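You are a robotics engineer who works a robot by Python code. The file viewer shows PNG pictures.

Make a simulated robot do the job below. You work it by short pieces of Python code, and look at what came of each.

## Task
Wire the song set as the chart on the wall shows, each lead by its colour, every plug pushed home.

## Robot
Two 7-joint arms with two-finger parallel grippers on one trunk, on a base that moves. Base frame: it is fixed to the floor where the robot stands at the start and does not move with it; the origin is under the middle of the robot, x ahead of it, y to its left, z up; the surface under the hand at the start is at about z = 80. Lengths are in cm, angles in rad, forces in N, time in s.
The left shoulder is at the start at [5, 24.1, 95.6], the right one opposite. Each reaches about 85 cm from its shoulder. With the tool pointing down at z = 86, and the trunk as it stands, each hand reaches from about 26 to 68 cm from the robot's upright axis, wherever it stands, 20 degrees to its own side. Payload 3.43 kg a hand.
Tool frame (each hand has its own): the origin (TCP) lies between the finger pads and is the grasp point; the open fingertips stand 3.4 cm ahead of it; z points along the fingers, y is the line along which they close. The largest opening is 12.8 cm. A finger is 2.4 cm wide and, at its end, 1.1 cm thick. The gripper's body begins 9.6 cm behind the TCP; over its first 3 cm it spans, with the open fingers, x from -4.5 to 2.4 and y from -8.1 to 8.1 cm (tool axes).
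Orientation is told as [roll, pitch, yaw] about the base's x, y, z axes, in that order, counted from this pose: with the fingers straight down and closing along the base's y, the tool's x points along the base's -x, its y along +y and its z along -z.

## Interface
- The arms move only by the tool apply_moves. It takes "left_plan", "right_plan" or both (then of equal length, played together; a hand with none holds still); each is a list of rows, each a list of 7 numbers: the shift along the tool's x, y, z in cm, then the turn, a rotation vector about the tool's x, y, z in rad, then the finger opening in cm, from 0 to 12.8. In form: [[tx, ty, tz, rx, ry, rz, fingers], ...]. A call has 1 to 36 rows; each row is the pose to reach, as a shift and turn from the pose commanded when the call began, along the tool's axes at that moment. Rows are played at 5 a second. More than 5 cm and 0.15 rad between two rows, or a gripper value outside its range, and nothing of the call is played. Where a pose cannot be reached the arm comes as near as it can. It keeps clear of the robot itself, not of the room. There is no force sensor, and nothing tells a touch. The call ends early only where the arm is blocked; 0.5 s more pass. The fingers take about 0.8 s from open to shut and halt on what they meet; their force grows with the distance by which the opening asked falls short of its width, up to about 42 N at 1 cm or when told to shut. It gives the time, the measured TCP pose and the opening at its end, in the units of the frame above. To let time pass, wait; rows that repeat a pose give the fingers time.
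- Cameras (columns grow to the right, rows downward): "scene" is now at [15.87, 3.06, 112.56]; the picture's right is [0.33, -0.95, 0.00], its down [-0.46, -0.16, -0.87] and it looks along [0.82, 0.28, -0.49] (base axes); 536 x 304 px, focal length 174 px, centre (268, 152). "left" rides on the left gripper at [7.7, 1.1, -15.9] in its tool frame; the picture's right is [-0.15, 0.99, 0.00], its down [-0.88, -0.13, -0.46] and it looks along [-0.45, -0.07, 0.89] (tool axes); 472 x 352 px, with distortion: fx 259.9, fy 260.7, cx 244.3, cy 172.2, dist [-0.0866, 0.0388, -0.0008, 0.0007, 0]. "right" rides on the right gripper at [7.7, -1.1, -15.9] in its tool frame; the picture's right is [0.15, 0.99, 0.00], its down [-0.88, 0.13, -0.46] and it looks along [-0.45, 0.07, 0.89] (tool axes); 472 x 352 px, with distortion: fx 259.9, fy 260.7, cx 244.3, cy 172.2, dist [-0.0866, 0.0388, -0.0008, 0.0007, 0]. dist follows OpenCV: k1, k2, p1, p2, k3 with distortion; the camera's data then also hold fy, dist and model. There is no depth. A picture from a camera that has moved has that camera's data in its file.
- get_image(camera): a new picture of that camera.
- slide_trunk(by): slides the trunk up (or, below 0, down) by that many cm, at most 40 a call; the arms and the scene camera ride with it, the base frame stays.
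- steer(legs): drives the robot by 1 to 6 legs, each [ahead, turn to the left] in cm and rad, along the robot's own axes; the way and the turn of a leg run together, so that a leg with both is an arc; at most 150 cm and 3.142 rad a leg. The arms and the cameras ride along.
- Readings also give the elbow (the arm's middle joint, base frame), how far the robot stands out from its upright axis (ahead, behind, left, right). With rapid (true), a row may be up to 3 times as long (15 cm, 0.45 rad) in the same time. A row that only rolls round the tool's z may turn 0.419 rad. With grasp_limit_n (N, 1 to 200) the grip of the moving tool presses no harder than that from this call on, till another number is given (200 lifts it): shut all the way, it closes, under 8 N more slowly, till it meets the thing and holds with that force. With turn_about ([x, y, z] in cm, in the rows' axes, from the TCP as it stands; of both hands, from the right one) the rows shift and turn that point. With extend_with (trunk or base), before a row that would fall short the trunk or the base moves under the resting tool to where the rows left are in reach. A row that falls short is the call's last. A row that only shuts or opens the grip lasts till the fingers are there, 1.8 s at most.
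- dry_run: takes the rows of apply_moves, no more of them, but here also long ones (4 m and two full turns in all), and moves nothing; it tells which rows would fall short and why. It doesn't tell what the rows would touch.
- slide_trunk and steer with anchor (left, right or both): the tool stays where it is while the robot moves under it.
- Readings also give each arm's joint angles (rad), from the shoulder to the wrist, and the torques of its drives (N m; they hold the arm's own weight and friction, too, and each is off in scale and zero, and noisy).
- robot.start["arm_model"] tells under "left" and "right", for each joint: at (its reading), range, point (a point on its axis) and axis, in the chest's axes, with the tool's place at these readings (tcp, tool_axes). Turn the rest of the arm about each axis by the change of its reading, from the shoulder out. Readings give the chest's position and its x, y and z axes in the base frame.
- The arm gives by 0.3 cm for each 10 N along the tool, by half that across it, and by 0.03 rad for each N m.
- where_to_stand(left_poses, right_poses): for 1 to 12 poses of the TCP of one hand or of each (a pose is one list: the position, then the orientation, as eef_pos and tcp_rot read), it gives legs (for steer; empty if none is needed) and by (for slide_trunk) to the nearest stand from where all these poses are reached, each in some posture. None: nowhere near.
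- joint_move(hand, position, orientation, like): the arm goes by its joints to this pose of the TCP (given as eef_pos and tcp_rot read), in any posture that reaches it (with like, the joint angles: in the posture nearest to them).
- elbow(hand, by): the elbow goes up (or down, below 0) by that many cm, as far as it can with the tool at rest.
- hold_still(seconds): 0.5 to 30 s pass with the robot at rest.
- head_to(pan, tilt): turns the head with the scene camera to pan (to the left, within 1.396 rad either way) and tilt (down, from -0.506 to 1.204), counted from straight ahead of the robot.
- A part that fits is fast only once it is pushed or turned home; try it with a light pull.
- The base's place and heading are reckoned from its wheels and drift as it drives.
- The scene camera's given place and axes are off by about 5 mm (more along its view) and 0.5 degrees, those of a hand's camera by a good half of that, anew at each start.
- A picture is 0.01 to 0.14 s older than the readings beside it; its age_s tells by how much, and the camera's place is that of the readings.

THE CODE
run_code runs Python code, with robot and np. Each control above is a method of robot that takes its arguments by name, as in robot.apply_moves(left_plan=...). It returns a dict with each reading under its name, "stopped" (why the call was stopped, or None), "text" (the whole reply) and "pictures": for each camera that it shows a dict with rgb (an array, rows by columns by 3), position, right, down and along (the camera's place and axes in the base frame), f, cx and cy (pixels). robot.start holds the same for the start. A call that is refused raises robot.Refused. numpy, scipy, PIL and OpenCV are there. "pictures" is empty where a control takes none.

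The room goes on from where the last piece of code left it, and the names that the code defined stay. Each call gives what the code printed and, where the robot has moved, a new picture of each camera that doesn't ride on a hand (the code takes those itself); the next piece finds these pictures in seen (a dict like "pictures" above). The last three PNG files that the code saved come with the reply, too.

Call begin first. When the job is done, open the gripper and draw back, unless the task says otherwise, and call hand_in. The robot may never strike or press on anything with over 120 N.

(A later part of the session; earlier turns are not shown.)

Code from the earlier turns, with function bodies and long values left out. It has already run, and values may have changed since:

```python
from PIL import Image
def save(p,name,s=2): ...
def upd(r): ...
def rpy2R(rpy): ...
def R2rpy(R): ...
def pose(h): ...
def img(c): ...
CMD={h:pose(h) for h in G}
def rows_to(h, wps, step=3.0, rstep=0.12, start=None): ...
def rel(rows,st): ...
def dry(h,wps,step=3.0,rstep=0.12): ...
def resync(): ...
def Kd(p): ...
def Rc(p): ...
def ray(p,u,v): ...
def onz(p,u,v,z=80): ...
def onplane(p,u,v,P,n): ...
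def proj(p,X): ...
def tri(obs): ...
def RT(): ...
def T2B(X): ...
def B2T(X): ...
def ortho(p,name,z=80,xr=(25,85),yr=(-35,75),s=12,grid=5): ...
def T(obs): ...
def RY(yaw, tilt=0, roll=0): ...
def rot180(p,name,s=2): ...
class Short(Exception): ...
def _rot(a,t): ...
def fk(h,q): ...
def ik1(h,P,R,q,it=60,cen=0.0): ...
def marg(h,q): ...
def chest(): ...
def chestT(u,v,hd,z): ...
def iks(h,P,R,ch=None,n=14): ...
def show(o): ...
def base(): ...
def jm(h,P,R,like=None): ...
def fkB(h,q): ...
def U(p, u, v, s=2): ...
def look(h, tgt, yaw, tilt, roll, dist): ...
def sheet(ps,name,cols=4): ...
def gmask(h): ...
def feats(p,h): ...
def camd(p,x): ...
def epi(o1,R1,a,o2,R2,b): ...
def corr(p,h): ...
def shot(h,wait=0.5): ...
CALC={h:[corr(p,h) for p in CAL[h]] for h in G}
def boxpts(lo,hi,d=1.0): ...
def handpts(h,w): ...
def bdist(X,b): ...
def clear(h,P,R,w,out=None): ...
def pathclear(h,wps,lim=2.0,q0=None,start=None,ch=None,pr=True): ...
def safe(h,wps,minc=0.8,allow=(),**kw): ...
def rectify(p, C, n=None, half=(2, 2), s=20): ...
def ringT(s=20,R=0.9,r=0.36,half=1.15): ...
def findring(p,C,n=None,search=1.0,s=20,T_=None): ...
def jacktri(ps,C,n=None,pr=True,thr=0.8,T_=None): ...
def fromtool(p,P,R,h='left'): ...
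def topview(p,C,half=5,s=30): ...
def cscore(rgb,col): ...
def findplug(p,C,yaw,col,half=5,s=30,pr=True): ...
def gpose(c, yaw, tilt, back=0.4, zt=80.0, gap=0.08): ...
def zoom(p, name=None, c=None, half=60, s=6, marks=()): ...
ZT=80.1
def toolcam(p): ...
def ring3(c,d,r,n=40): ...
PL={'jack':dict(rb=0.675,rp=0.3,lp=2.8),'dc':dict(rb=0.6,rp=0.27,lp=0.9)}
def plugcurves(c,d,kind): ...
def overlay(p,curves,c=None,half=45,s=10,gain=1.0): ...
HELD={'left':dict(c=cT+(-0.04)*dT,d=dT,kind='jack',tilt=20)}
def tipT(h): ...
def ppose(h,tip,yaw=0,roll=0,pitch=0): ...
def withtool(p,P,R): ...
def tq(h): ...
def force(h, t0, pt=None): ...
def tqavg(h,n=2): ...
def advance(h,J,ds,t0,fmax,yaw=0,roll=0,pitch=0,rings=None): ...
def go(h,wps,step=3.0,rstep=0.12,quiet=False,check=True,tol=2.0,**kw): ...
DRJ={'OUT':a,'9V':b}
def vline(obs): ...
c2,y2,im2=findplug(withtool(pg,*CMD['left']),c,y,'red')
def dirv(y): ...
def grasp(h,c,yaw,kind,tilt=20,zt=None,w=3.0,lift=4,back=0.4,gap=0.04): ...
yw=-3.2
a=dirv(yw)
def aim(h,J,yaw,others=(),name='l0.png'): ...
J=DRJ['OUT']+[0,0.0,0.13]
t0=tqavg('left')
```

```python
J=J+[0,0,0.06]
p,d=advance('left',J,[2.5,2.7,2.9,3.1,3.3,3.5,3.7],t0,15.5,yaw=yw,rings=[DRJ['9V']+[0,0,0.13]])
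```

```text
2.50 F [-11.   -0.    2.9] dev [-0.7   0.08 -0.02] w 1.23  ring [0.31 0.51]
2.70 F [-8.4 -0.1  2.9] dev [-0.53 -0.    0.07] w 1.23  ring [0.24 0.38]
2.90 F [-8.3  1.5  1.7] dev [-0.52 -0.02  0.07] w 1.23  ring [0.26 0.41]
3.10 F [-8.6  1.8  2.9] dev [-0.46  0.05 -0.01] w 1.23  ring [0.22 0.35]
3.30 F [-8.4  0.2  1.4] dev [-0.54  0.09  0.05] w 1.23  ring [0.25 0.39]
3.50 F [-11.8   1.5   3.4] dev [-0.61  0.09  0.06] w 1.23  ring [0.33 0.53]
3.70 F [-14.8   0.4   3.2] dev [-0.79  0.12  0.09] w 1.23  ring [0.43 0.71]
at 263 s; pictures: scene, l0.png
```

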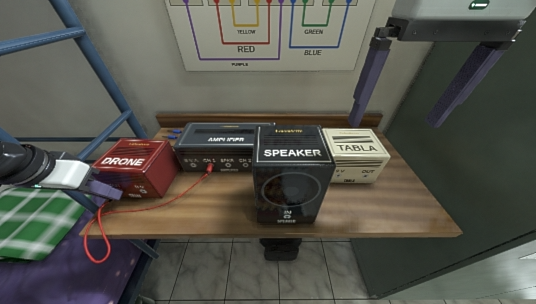

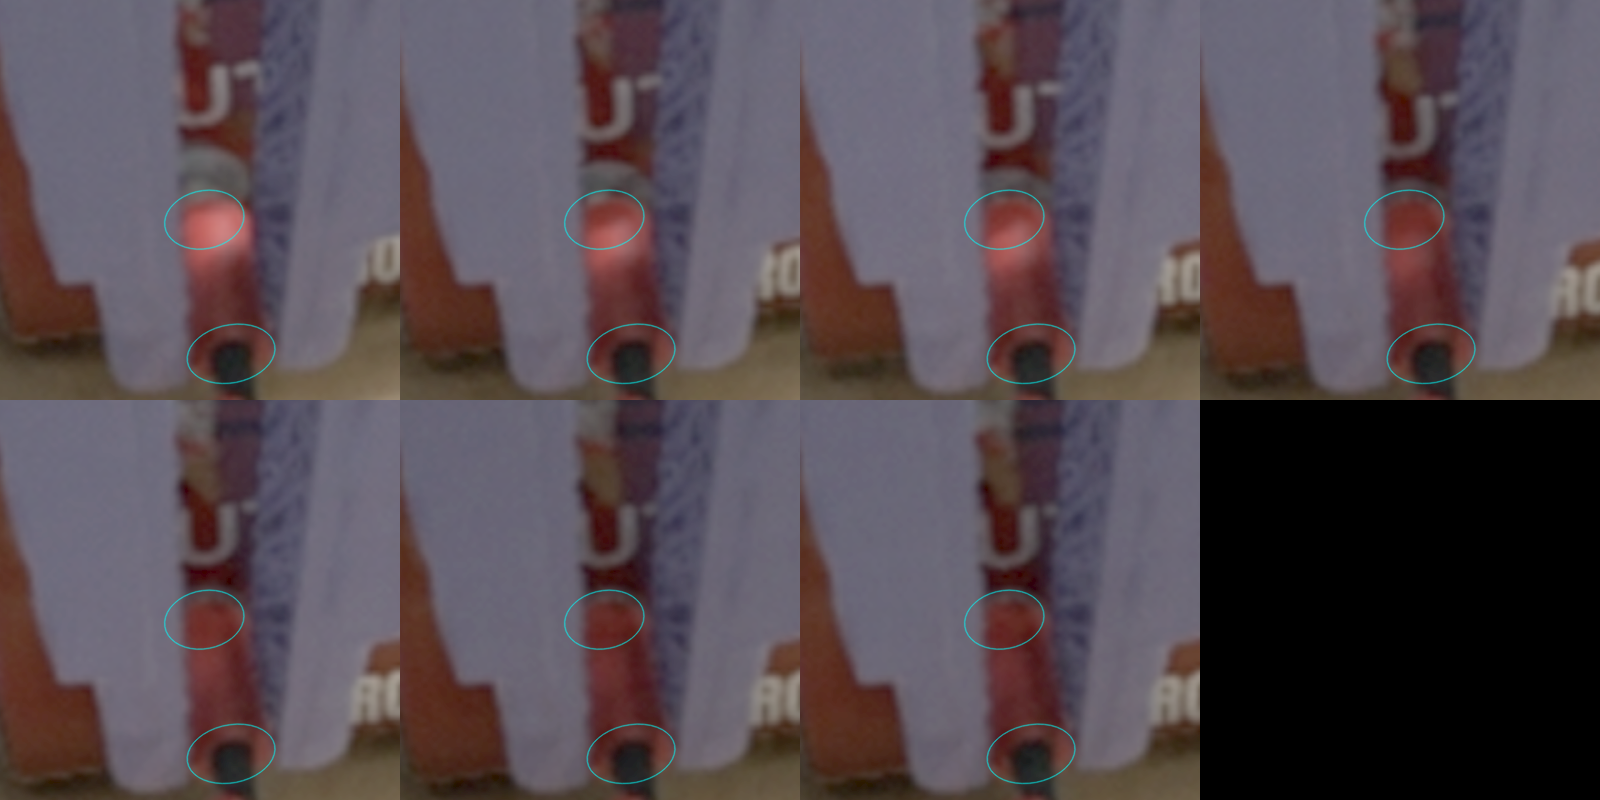

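```python
def release(h,J,d,yaw=0,roll=0,pitch=0,w=2.8,up=5):
    go(h,[ppose(h,J+d*dirv(yaw),yaw,roll,pitch)],quiet=True); upd(robot.hold_still(seconds=0.5)); print('rest F',np.round(force(h,t0),1))
    P,R=CMD[h]; go(h,[(P,R,w)]*3,quiet=True); go(h,[(P-R[:,2]*up,R,w)],step=1.5); return shot(h)
pr=release('left',J,2.98,yw)
print(findring(withtool(pr,*CMD['left']),DRJ['9V'],yw)[0]-DRJ['9V'])
safe('left',[(T2B([37,58,101]),RY(0,10),2.8),(T2B([38,52,101]),RY(70,0),6)]); pr2=shot('left')
im,X=topview(pr2,J+[-1.5,0,0],4,60); im=np.clip(255*(im/255.)**(1/1.6),0,255).astype(np.uint8)
Image.fromarray(np.hstack([im[:480,:480],zoom(pr,c=proj(pr,T2B(J))[0],half=40,s=6)])).save('l1.png'); rot180(pr2,'l2.png')
```

```text
rest F [-2.5  0.3  0.4]
left at T [36.92 61.49 91.59] w 2.84 err [-0.12 -0.02 -0.08] 0.003 q [ 1.77  1.66 -1.63  2.17  1.48 -1.39  0.46] elb [  2.  74. 110.] t 266.2
[-0.00200236 -0.03581476  0.12321488]
  near {'finger-drone': 1.3}
left at T [ 37.99  51.85 100.92] w 6.04 err [-0.01 -0.15 -0.08] 0.003 q [ 1.96  1.14 -1.57  1.89  1.84 -1.86  2.01] elb [ 17.  71. 116.] t 270.1
at 271 s; pictures: scene, l1.png, l2.png
```

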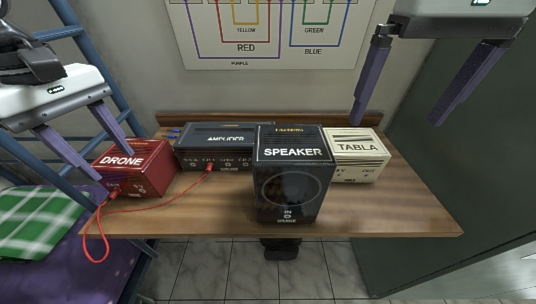

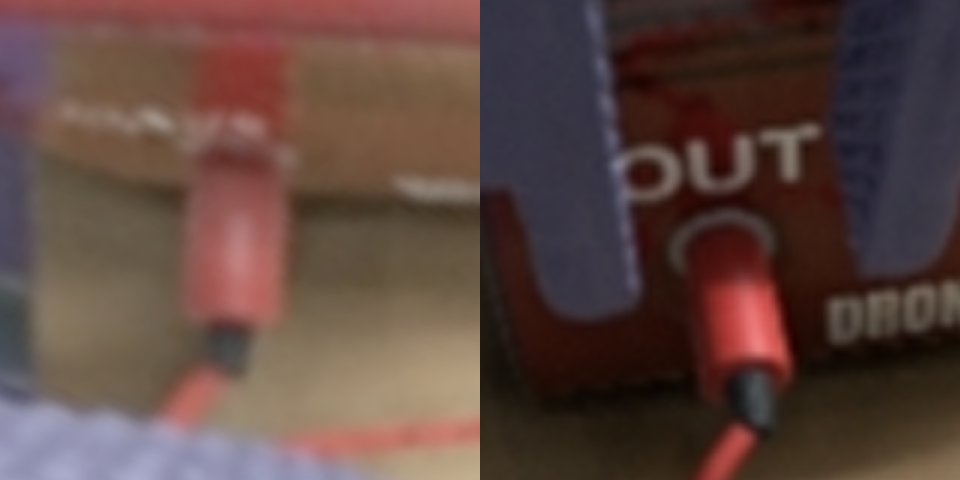

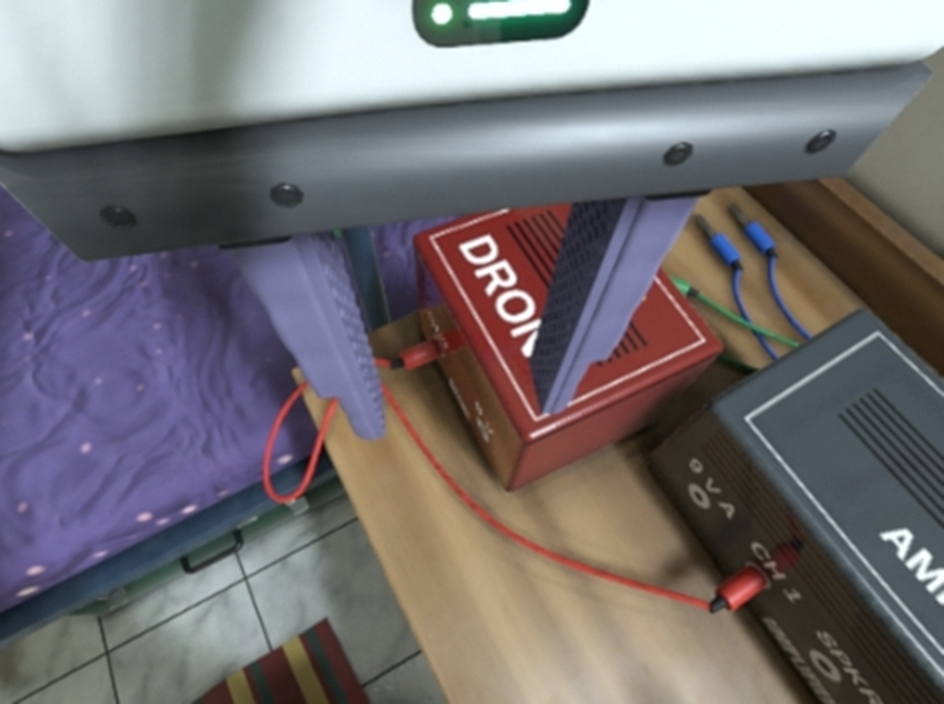

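```python
for p in [CALC['left'][2],CALC['right'][0],CALC['right'][9]]:
    for c0 in ([58.9,7.9,80.7],[57.9,11.7,80.7]): findplug(p,c0,-168,'yellow')
for c in ([58.7,7.9,80.7],[57.8,11.7,80.7]):
    P,R=gpose(c,-168,20,zt=ZT); print({k:round(v,1) for k,v in clear('left',P,R,2.8).items() if v<3})
    for st in [(10,19.5,-15,110),(10,19.5,-25,110),(8,19.5,-25,110),(10,19.5,-25,120)]:
        print(st); show(iks('left',P,R,chestT(*st),n=8)[:2])
for P,R in [(T2B([55,12,128]),RY(-90,40)),(T2B([50,15,138]),RY(-45,60)),(T2B([42,30,138]),RY(0,70))]:
    print('high'); show(iks('left',P,R,chestT(8,19.5,-25,122),n=10)[:3])
```

```text
yellow centre [59.15  8.34] yaw -164.7 L 3.00 W 1.33
yellow centre [58.39 12.15] yaw -166.7 L 3.04 W 1.38
yellow centre [59.44  8.34] yaw -166.8 L 3.13 W 1.47
yellow centre [58.66 12.26] yaw -168.4 L 3.18 W 1.47
yellow centre [59.37  8.27] yaw -166.6 L 3.14 W 1.57
yellow centre [58.72 12.21] yaw -169.2 L 3.09 W 1.58
{('finger', 'tabla'): np.float64(2.1), ('finger', 'table'): np.float64(0.1), ('body', 'tabla'): np.float64(2.3), ('body', 'amp'): np.float64(1.5)}
(10, 19.5, -15, 110)
  m 0.47 [ 1.59  0.1  -1.79  0.89 -1.08  1.53  1.22] elb [ 51.  34. 110.]
(10, 19.5, -25, 110)
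  m 0.55 [ 1.62  0.42 -1.8   1.21 -1.11  1.46  1.37] elb [ 56.  37. 111.]
  m 0.47 [ 1.53  0.43 -1.64  1.21  1.91 -1.54 -1.74] elb [ 56.  37. 109.]
(8, 19.5, -25, 110)
  m 0.51 [ 1.61  0.39 -1.79  1.09 -1.1   1.49  1.3 ] elb [ 54.  36. 111.]
(10, 19.5, -25, 120)
  m 0.58 [ 1.33  0.38 -1.61  1.09 -1.37  1.43  1.31] elb [ 55.  36. 113.]
{('finger', 'amp'): np.float64(1.7), ('finger', 'table'): np.float64(0.1), ('body', 'tabla'): np.float64(2.8), ('body', 'amp'): np.float64(-0.0)}
(10, 19.5, -15, 110)
  m 0.50 [ 1.61  0.25 -1.78  1.11 -1.11  1.5   1.27] elb [ 52.  39. 111.]
  m 0.45 [ 1.55  0.26 -1.67  1.11  1.93 -1.56 -1.84] elb [ 52.  40. 109.]
(10, 19.5, -25, 110)
  m 0.54 [ 1.6   0.56 -1.75  1.37 -1.16  1.47  1.41] elb [ 56.  41. 110.]
(8, 19.5, -25, 110)
  m 0.52 [ 1.61  0.53 -1.77  1.27 -1.14  1.48  1.33] elb [ 54.  40. 111.]
(10, 19.5, -25, 120)
  m 0.66 [ 1.39  0.51 -1.74  1.27 -1.29  1.35  1.33] elb [ 55.  40. 115.]
  m 0.55 [ 1.27  0.52 -1.53  1.27  1.7  -1.45 -1.79] elb [ 55.  40. 112.]
high
  m 0.55 [ 1.87  0.88 -1.15  1.76  2.   -1.46 -0.09] elb [ 50.  51. 129.]
  m 0.32 [-0.68  2.25  1.2   1.76  2.37 -1.15 -0.32] elb [ 45.  54. 138.]
  m 0.23 [-0.46  2.33  0.89  1.76 -0.56  1.04  2.67] elb [ 42.  54. 142.]
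high
  m 0.35 [-0.24  2.22  1.25  2.17  1.81 -1.13  0.99] elb [ 38.  58. 142.]
  m 0.34 [-0.2   2.23  1.2   2.17 -1.32  1.11 -2.16] elb [ 37.  58. 142.]
high
  m 0.12 [ 0.28  2.4   1.23  2.4  -1.16  1.73 -1.46] elb [ 26.  60. 145.]
  m 0.12 [ 0.28  2.4   1.23  2.4   1.98 -1.73  1.68] elb [ 26.  60. 145.]
at 271 s; pictures: none, as the robot has not moved
```

```python
safe('left',[(T2B([42,38,104]),RY(0,0),3.0)])
r=upd(robot.slide_trunk(by=11)); resync()
b=base(); r=upd(robot.steer(legs=[[float(9.5-b[0]),0],[0,float(np.radians(-18))]])); resync(); print(r['stopped'],base(),r['trunk travel left (down, up)'],B2T(pose('left')[0]),B2T(pose('right')[0]),B2T(r['right_elbow']))
safe('left',[(T2B([60,16,112]),RY(-90,0),3.0),(T2B([61,10,100]),RY(-168,5),3.0)]); py=shot('left')
for c0 in ([59.2,8.3,80.7],[58.5,12.2,80.7]): findplug(py,c0,-168,'yellow')
rot180(py,'l1.png')
```

```text
left at T [ 41.96  38.04 104.07] w 2.95 err [-0.04  0.04  0.07] 0.006 q [ 1.95  0.7  -1.52  1.7   1.91 -1.82  1.05] elb [ 26.  62. 119.] t 273.1
None [  9.4  19.2 -17.8] [-38.3, 1.8] [ 57.32115537  23.67263498 115.        ] [ 43.29150875 -13.78923384 121.23      ] [ 18.49352775 -29.25055779 137.47      ]
left at T [61.09  9.97 99.97] w 2.95 err [ 0.09 -0.03 -0.03] 0.002 q [ 1.55  0.3  -1.48  1.28  1.61 -1.66 -1.64] elb [ 53.  39. 121.] t 282.9
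yellow centre [59.33  8.34] yaw -167.6 L 3.06 W 1.34
yellow centre [58.55 12.16] yaw -167.8 L 3.05 W 1.36
at 283 s; pictures: scene, l1.png
```

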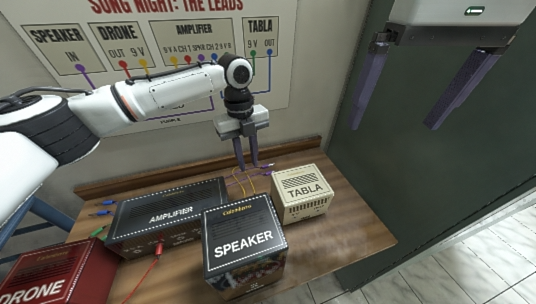

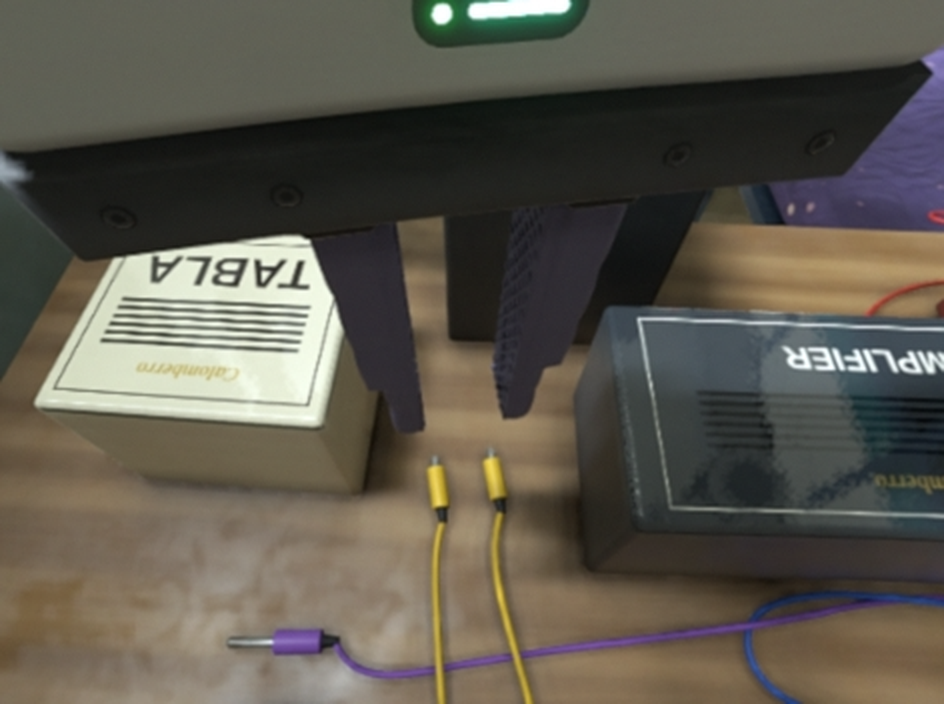

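```python
PL['dc']=dict(rb=0.675,rp=0.275,lp=0.9)
def pregrasp(h,c,y,col,kind,tilt=20,zt=None,hi=10,w=3.0,**kw):
    zt=ZT if zt is None else zt; c=np.array([c[0],c[1],zt+0.675])
    P,R=gpose(c,y,tilt,zt=zt,gap=0.04)
    n=pathclear(h,[(P+[0,0,hi],R,w),(P,R,w)],lim=2.5)
    safe(h,[(P+[0,0,hi],R,w),(P+[0,0,2.5],R,w)],**kw); pg=shot(h); pc=withtool(pg,*CMD[h]); c2,y2,im2=findplug(pc,c,y,col)
    c2=c2-0.36*dirv(y2)
    Image.fromarray(overlay(pc,plugcurves(T2B(c2),RT()@dirv(y2),kind),gain=1.5,half=45)).save('l0.png'); rot180(pg,'l1.png')
    return c2,y2
c2,y2=pregrasp('left',[59.3,8.34],-167.6,'yellow','dc',hi=13)
```

```text
near {'finger-table': 0.0, 'body-amp': 1.2} joint margin 0.31 q [ 1.26  0.11 -1.51  0.76  1.66 -1.51 -2.  ]
left at T [60.69  8.61 86.27] w 2.95 err [-0.06 -0.05  0.02] 0.004 q [ 1.29  0.14 -1.49  0.82  1.66 -1.55 -1.96] elb [ 51.  34. 114.] t 285.3
yellow centre [59.45  8.37] yaw -168.7 L 3.14 W 1.24
at 286 s; pictures: scene, l0.png, l1.png
```

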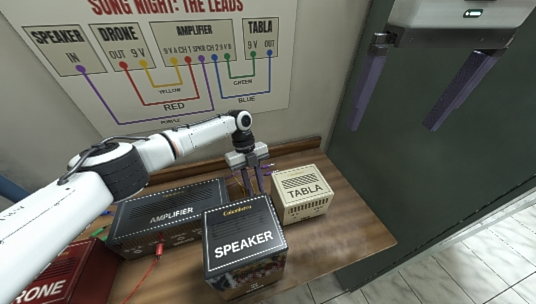

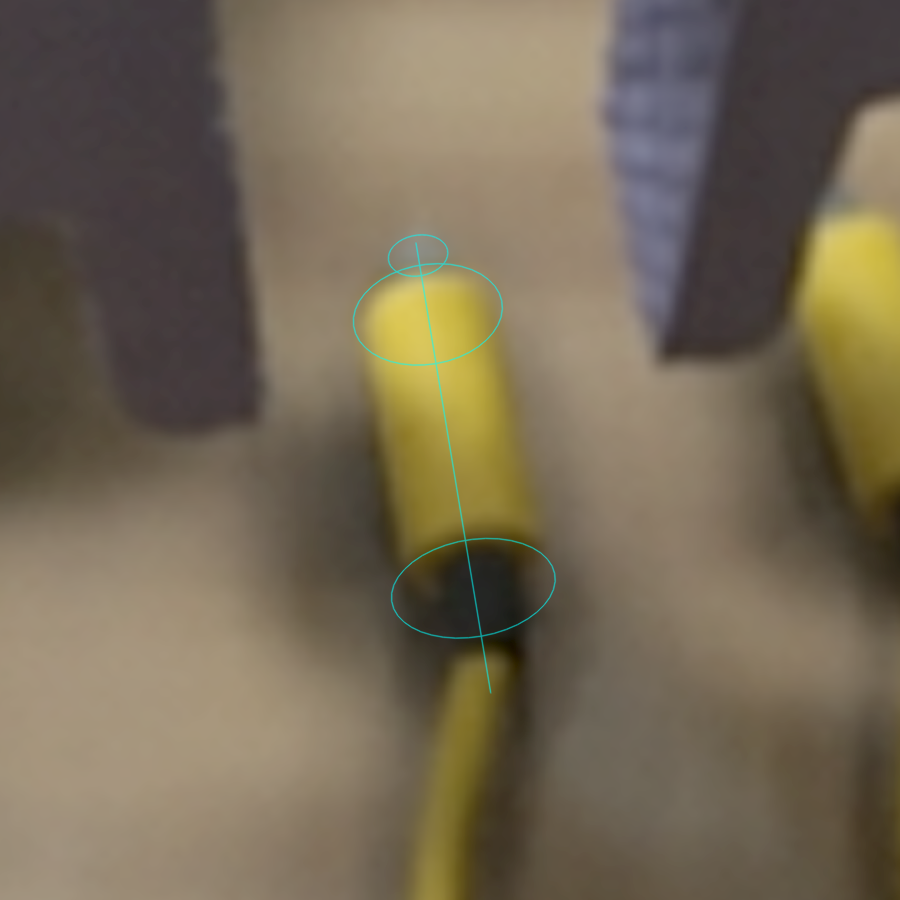

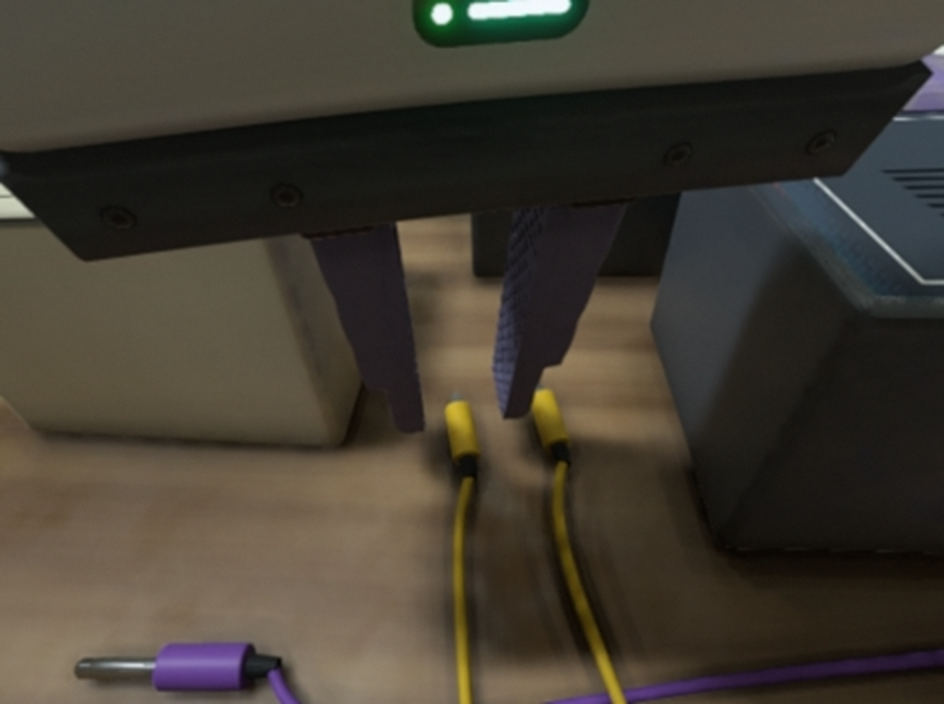

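```python
PL['dc']=dict(rb=0.6,rp=0.275,lp=0.95)
def grasp(h,c,yaw,kind,tilt=20,zt=None,w=3.0,lift=4,back=0.4,gap=0.02):
    zt=ZT if zt is None else zt; rb=PL[kind]['rb']
    gp=lambda z,g:gpose(np.array([c[0],c[1],z+rb]),yaw,tilt,back=back,zt=z,gap=g)
    P,R=gp(zt,0); go(h,[(P+[0,0,0.9],R,w)],step=1.5,quiet=True); go(h,[(P+[0,0,0.5],R,w)],step=1.5,quiet=True); t0=tqavg(h,2); L=[]
    for dz in np.arange(0.25,-0.7,-0.1):
        go(h,[(P+[0,0,dz],R,w)],quiet=True); upd(robot.hold_still(seconds=0.5)); Fz=force(h,t0,[0,0,3.4])[2]; L.append((round(dz,2),round(Fz,1)))
        if Fz>2.2: break
    else: print(L); raise Short('no touch')
    zc=zt+dz+Fz/25; print('touch',[(float(a),float(b)) for a,b in L],'table at %.2f'%zc)
    if abs(zc-zt)>0.33: raise Short('touch at an odd height')
    P,R=gp(zc,gap); go(h,[(P+[0,0,0.15],R,w),(P,R,w)],quiet=True); pre=shot(h)
    wc=2*rb+0.55
    go(h,[(P,R,wc),(P,R,wc)],quiet=True); go(h,[(P,R,0.0)]*3,grasp_limit_n=40,quiet=True); upd(robot.hold_still(seconds=0.5))
    go(h,[(P+[0,0,lift],R,0.0)],step=1.0); p=shot(h)
    HELD[h]=dict(c=R.T@(T2B([c[0],c[1],zc+rb])-P),d=R.T@RT()@dirv(yaw),kind=kind,tilt=tilt)
    H=HELD[h]; Image.fromarray(np.hstack([overlay(toolcam(q),plugcurves(H['c'],H['d'],kind),gain=1.6,half=42) for q in (pre,p)])).save('l0.png')
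    return pre,p
pre3,pg3=grasp('left',[59.65,8.40],-168.2,'dc')
```

```text
touch [(0.25, 0.0), (0.15, 0.2), (0.05, 0.3), (-0.05, 0.0), (-0.15, 2.3)] table at 80.04
left at T [61.05  8.72 87.59] w 1.05 err [-0.07  0.01 -0.08] 0.002 q [ 1.31  0.14 -1.46  0.82  1.65 -1.58 -1.96] elb [ 51.  34. 114.] t 298.0
at 299 s; pictures: scene, l0.png
```

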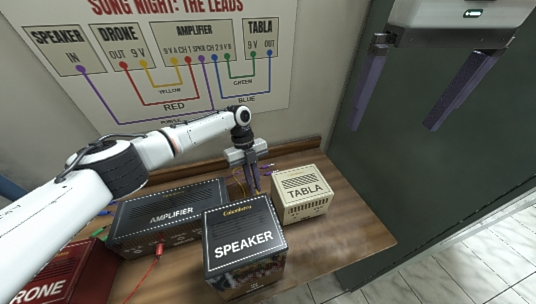

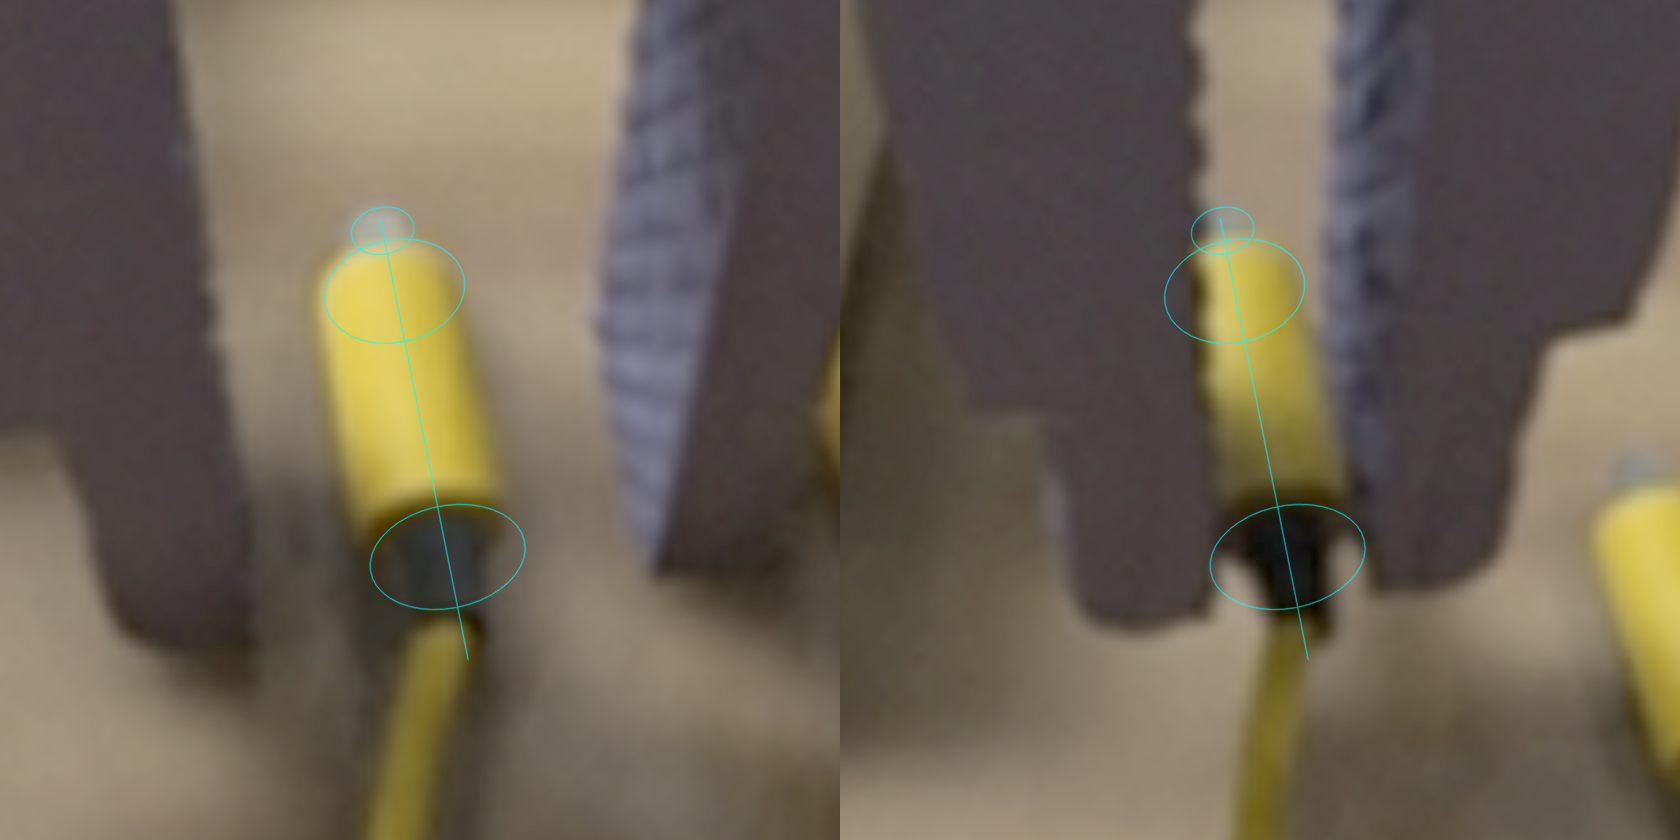

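```python
HELD['left']['c']=HELD['left']['c']+0.05*HELD['left']['d']
safe('left',[(T2B([61,10,100]),RY(-168,15)),(T2B([61,12,114]),RY(-100,15))],step=2)
upd(robot.head_to(pan=0.05,tilt=0.55)); save(img('scene'),'s1.png',2)
pathclear('left',[(T2B([59,12,128]),RY(-60,25)),(T2B([58,13,139]),RY(-40,30))]); dry('left',[(T2B([59,12,128]),RY(-60,25)),(T2B([58,13,139]),RY(-40,30))])
```

```text
left at T [ 60.99  12.15 113.84] w 1.05 err [-0.01  0.15 -0.16] 0.005 q [ 1.74  0.5  -1.35  1.44  1.81 -1.65 -0.44] elb [ 52.  45. 127.] t 303.1
near {} joint margin 0.20 q [ 2.27  0.41 -1.29  1.32  1.79 -1.81  0.65]
every row is in reach
at 304 s; pictures: scene, s1.png
```

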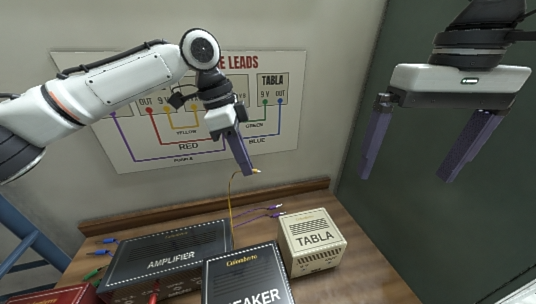

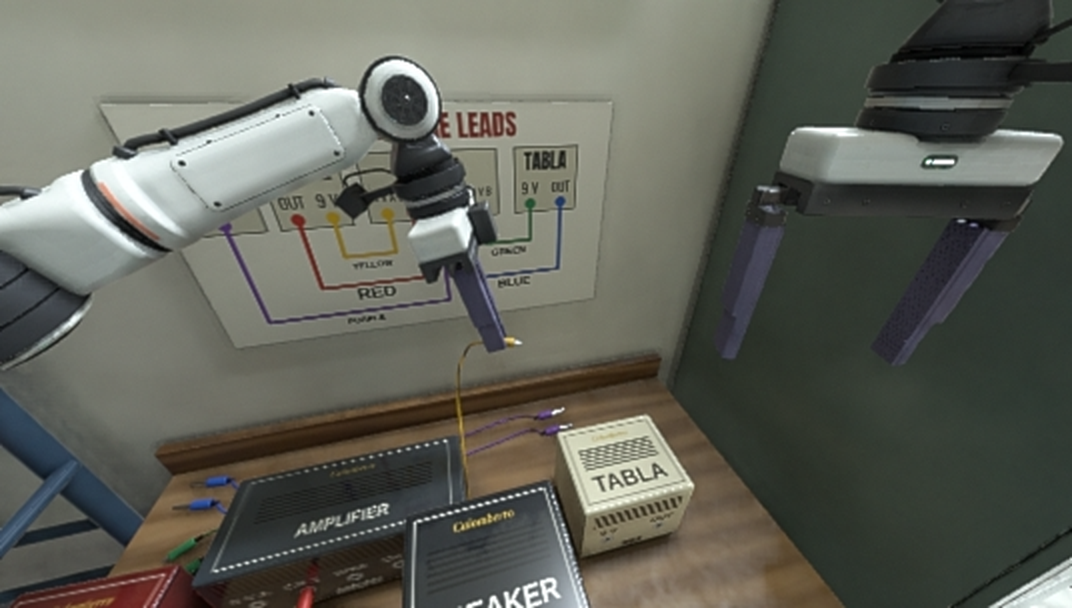

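```python
safe('left',[(T2B([59,12,128]),RY(-60,25)),(T2B([58,13,139]),RY(-40,30))],step=1.5,rstep=0.08)
upd(robot.head_to(pan=0.15,tilt=0.45)); upd(robot.hold_still(seconds=2)); ps=img('scene'); save(ps,'s1.png',3)
```

```text
left at T [ 57.96  13.09 138.97] w 1.05 err [-0.04  0.09 -0.03] 0.005 q [ 2.26  0.4  -1.28  1.31  1.77 -1.82  0.65] elb [ 46.  44. 141.] t 308.5
at 313 s; pictures: scene, s1.png
```

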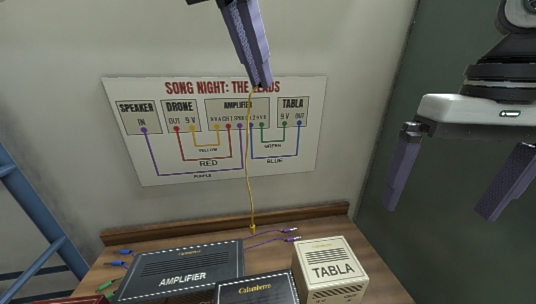

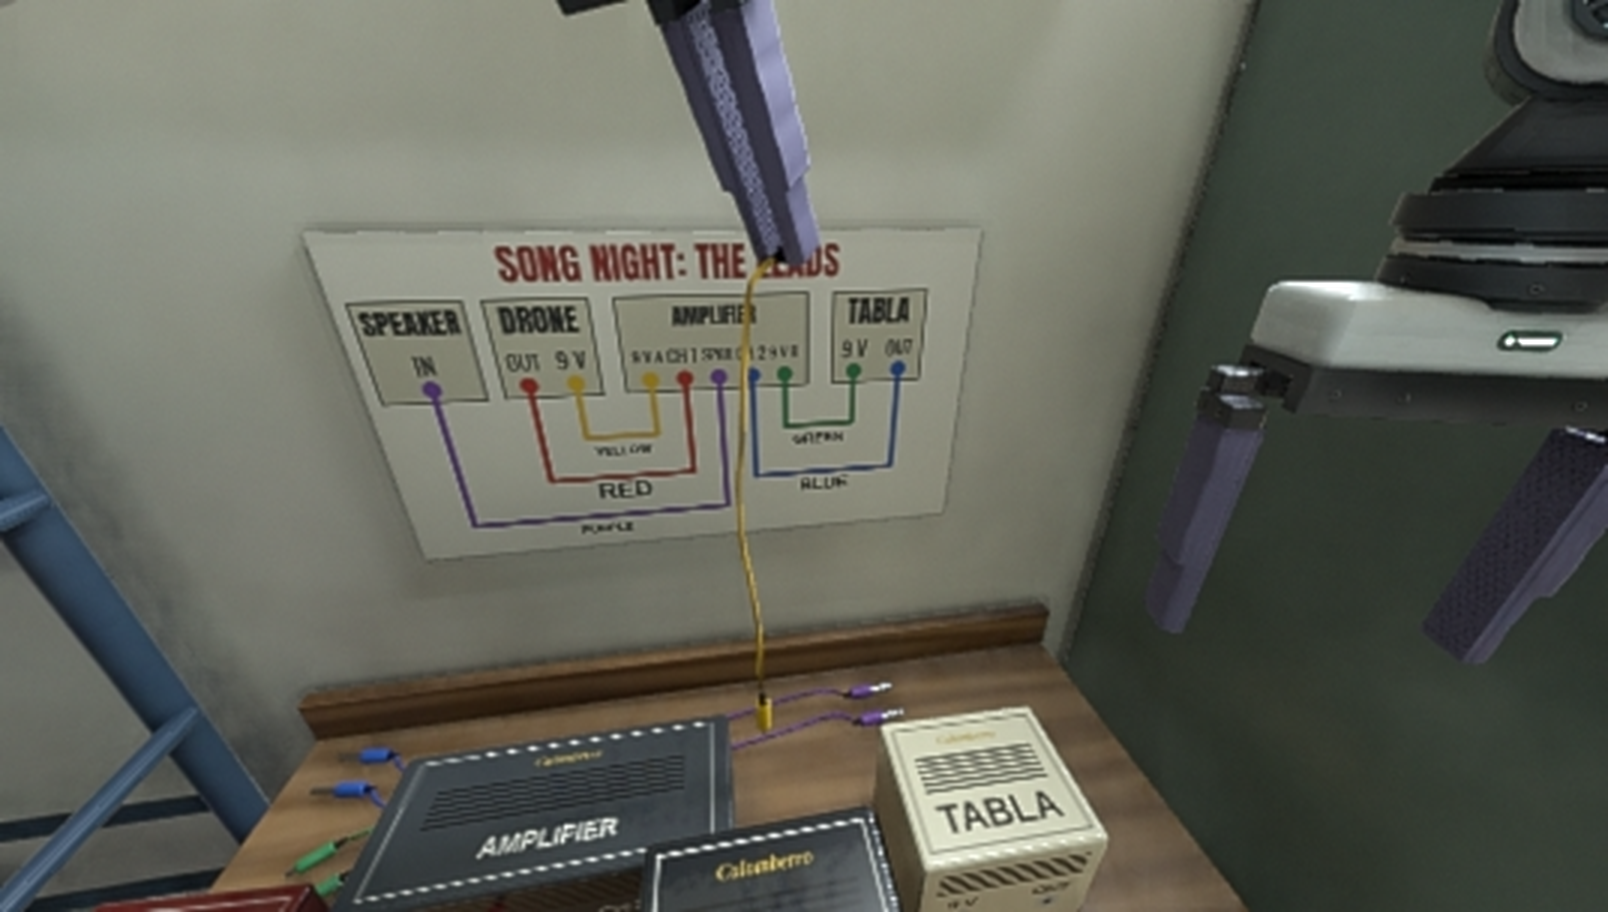

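```python
Bh=B2T(onplane(ps,767/3,735/3,T2B([56.5,0,0]),RT()[:,0])); print(Bh, B2T(onplane(ps,764/3,700/3,T2B([56.5,0,0]),RT()[:,0])))
safe('left',[(T2B([58,16,140.5]),RY(-40,30))],step=1.0)
b=base(); r=upd(robot.steer(legs=[[0,float(np.radians(-b[2]))]])); resync(); print(r['stopped'],base(),B2T(pose('left')[0]))
r=upd(robot.steer(legs=[[-12,0]])); resync(); print(r['stopped'],base(),B2T(pose('left')[0]))
upd(robot.head_to(pan=0.3,tilt=0.75)); upd(robot.hold_still(seconds=3)); ps=img('scene'); save(ps,'s1.png',3)
```

```text
[56.5        14.07723615 97.3335823 ] [ 56.5         14.1936378  101.74659755]
left at T [ 58.11  16.06 140.46] w 1.05 err [ 0.11  0.06 -0.04] 0.004 q [ 2.32  0.47 -1.32  1.31  1.83 -1.83  0.6 ] elb [ 45.  46. 142.] t 314.4
None [ 9.6 19.2 -0.1] [ 56.94289105  30.63501361 140.31      ]
None [-2.5 19.5 -0. ] [ 44.62452861  30.88590531 140.33      ]
at 324 s; pictures: scene, s1.png
```

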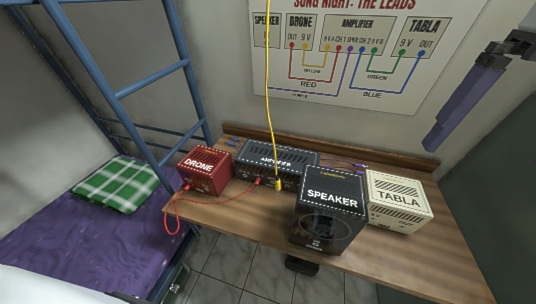

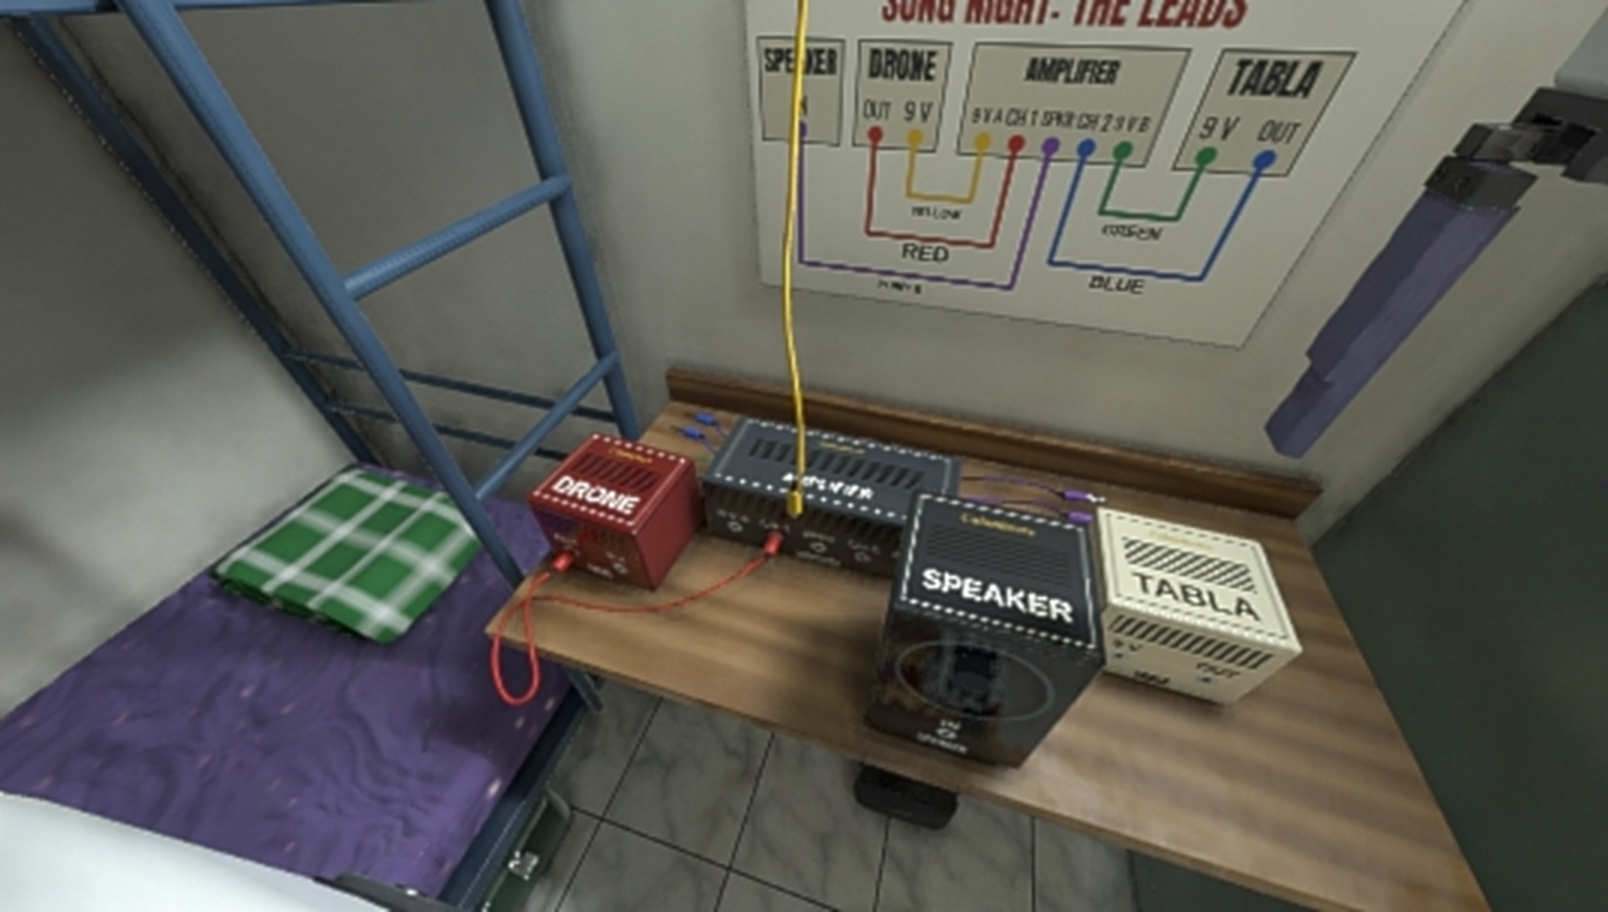

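```python
safe('left',[(T2B([42.5,29,128]),RY(-40,25))],step=1.5); upd(robot.hold_still(seconds=2))
safe('left',[(T2B([42.5,29,122]),RY(-40,22)),(T2B([41.5,33,117.5]),RY(-40,20)),(T2B([39,45,105]),RY(-30,20))],step=1.0)
ps=img('scene'); save(ps,'s1.png',3)
```

```text
left at T [ 42.51  29.07 128.06] w 1.05 err [0.01 0.07 0.06] 0.005 q [ 2.08  0.62 -1.3   1.7   1.87 -1.67  0.51] elb [ 25.  60. 135.] t 329.0
Traceback (most recent call last):
  File "code60", line 3, in <module>
    safe('left',[(T2B([42.5,29,122]),RY(-40,22)),(T2B([41.5,33,117.5]),RY(-40,20)),(T2B([39,45,105]),RY(-30,20))],step=1.0)
    ~~~~^^^^^^^^^^^^^^^^^^^^^^^^^^^^^^^^^^^^^^^^^^^^^^^^^^^^^^^^^^^^^^^^^^^^^^^^^^^^^^^^^^^^^^^^^^^^^^^^^^^^^^^^^^^^^^^^^^^
  File "code28", line 46, in safe
    if bad: raise Short('too near '+str(bad))
            ^^^^^^^^^^^^^^^^^^^^^^^^^^^^^^^^^
Short: too near {'arm-bunk': -1.6}
at 332 s; pictures: scene
```

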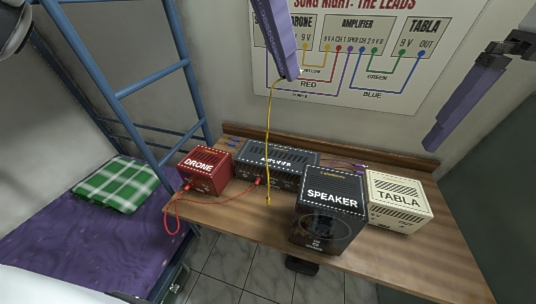

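```python
r=upd(robot.slide_trunk(by=-5.5)); resync()
safe('left',[(T2B([41.5,33,117.5]),RY(-40,20))],step=1.0)
r=upd(robot.slide_trunk(by=-6,anchor='left')); resync(); print(r['stopped'],r['chest position'],B2T(pose('left')[0]),B2T(pose('right')[0]))
safe('left',[(T2B([39,45,105]),RY(-30,20))],step=1.0)
ps=img('scene'); save(ps,'s1.png',3)
```

```text
left at T [ 41.45  32.93 117.53] w 1.05 err [-0.05 -0.07  0.03] 0.002 q [ 2.    0.74 -1.33  1.82  1.87 -1.68  0.48] elb [ 24.  63. 127.] t 338.1
None [0.56, 19.69, 110.37] [ 41.45864012  32.91362574 117.49      ] [ 39.54410439  -1.99444429 109.83      ]
left at T [ 39.05  44.88 105.11] w 1.05 err [ 0.05 -0.12  0.11] 0.006 q [ 1.88  1.16 -1.33  2.08  1.8  -1.65  0.45] elb [ 16.  71. 115.] t 344.2
at 344 s; pictures: scene, s1.png
```

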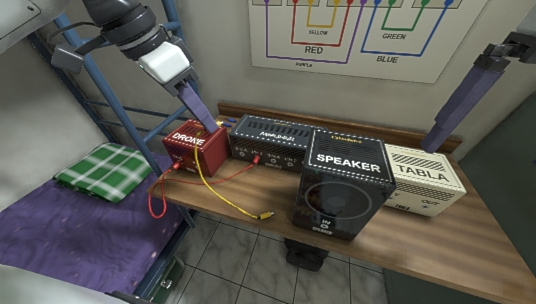

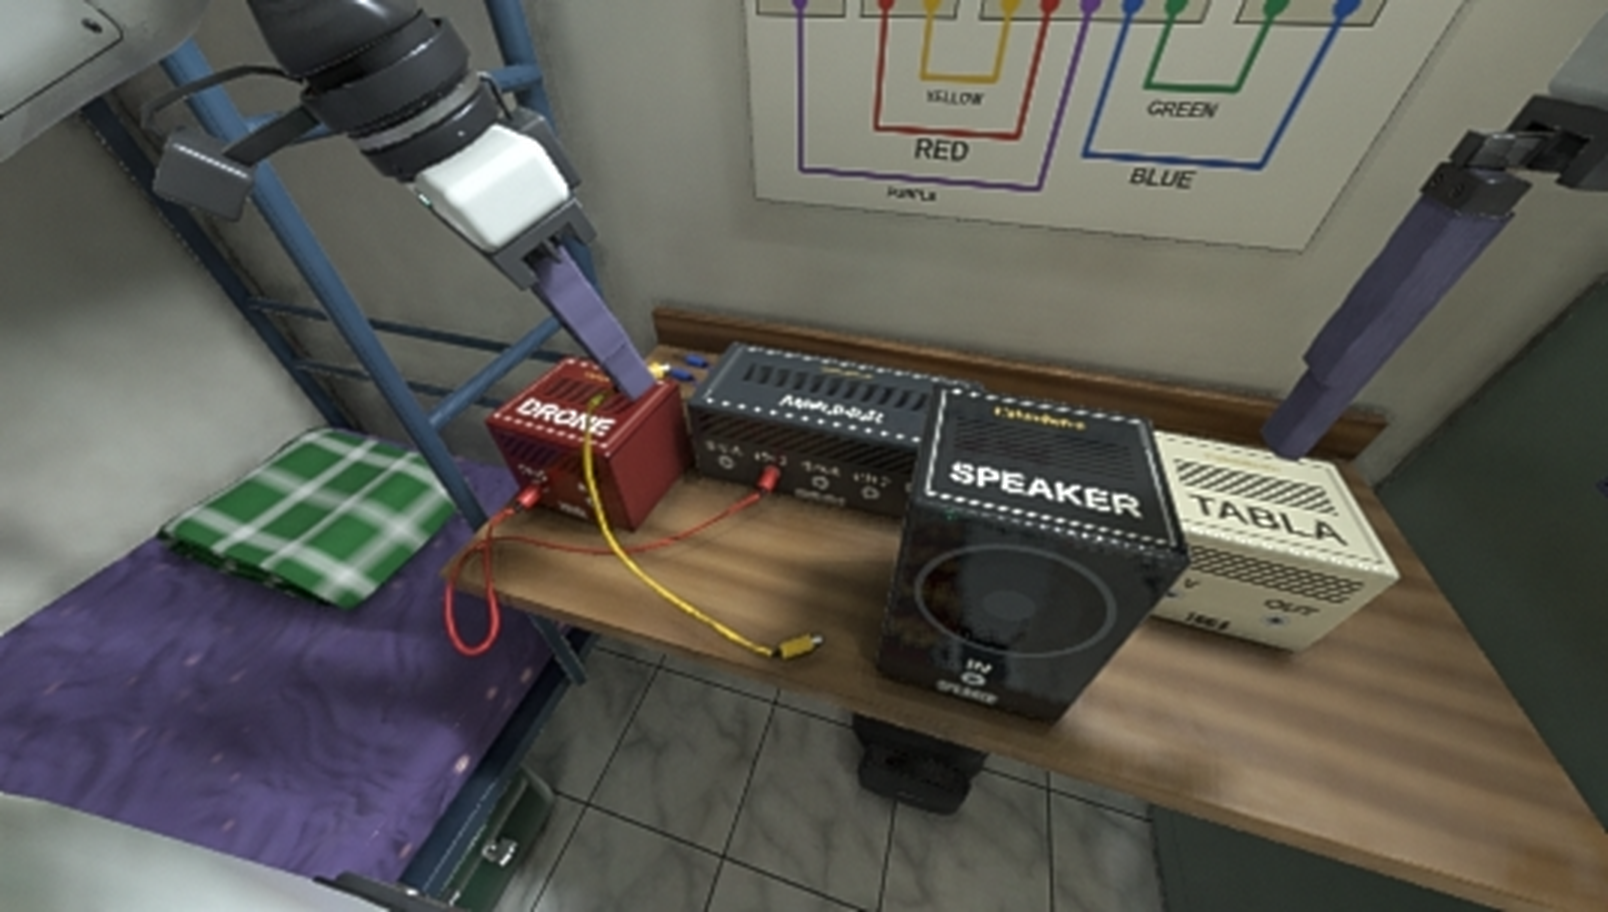

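```python
print(B2T(onz(ps,800/3,648/3,80.7)),B2T(onz(ps,775/3,655/3,80.7)))
safe('left',[(T2B([48,44,112]),RY(-30,20)),(T2B([49,44,117]),RY(-30,20))],step=1.0)
ps=img('scene'); save(ps,'s1.png',3)
```

```text
[34.19792354 28.91678754 80.7       ] [32.92828893 30.84339967 80.7       ]
left at T [ 49.04  43.89 117.08] w 1.05 err [ 0.04 -0.11  0.08] 0.005 q [ 2.07  0.77 -1.35  1.4   1.8  -1.83  0.21] elb [ 23.  64. 122.] t 348.3
at 348 s; pictures: scene, s1.png
```

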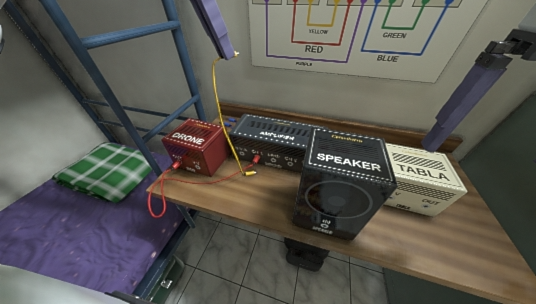

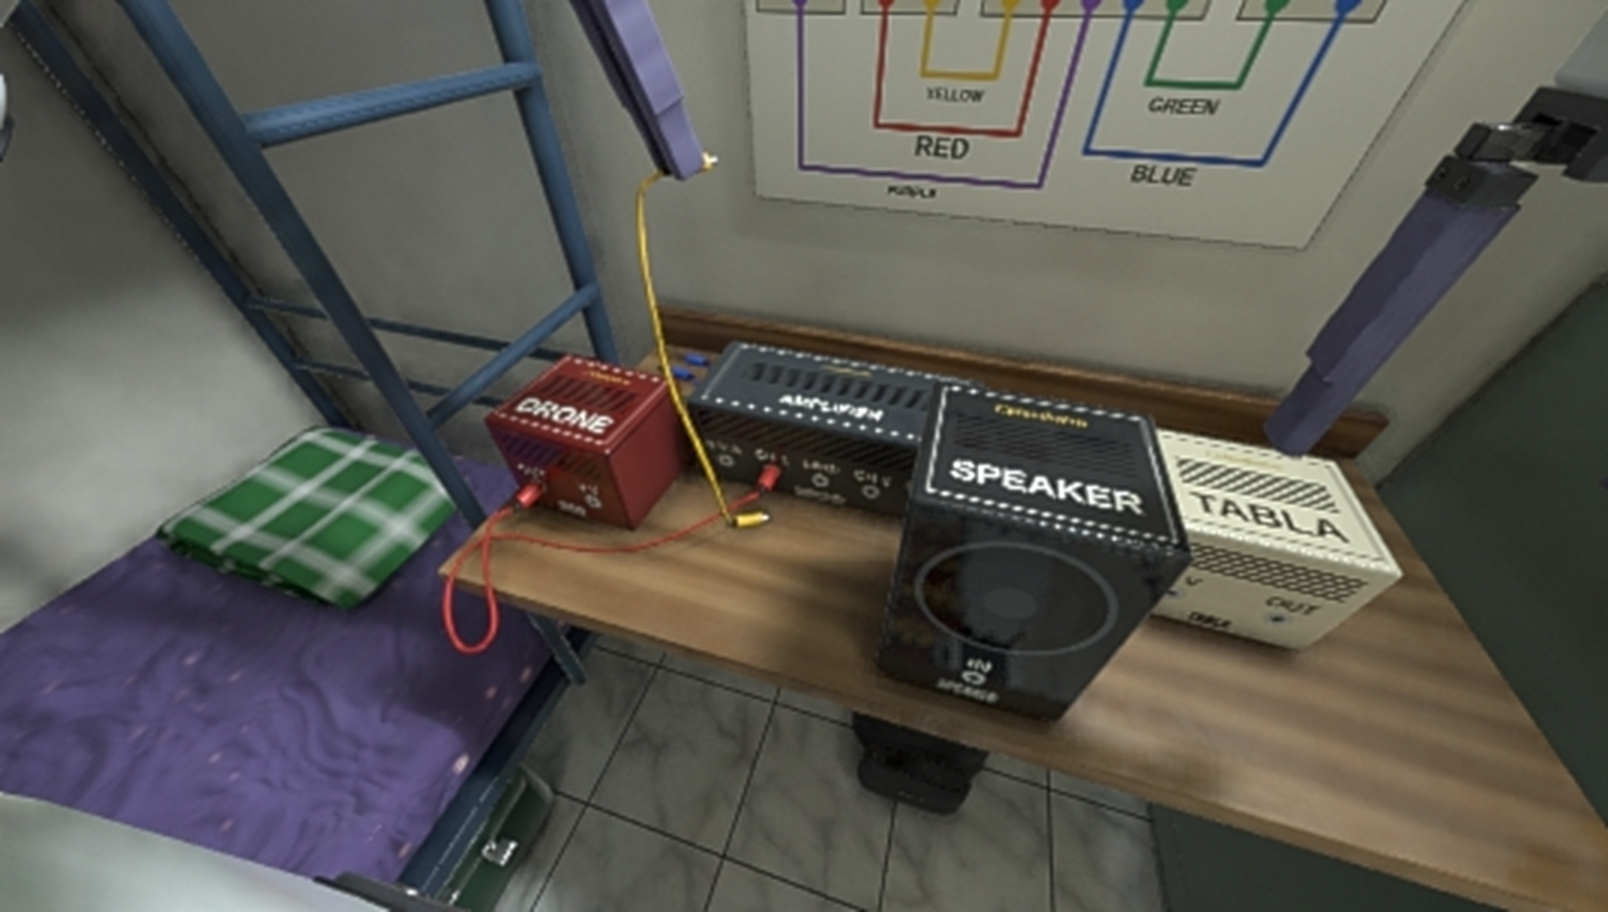

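```python
print(B2T(onz(ps,751/3,520/3,80.7)))
safe('left',[(T2B([41.5,39.5,117.3]),RY(-45,20))],step=0.5); upd(robot.hold_still(seconds=1.5))
ps=img('scene'); save(ps,'s1.png',3)
```

```text
[46.65077798 38.41801278 80.7       ]
left at T [ 41.44  39.49 117.43] w 1.05 err [-0.06 -0.01  0.13] 0.008 q [ 2.08  0.82 -1.27  1.64  1.97 -1.84  0.21] elb [ 22.  65. 122.] t 352.5
at 354 s; pictures: scene, s1.png
```

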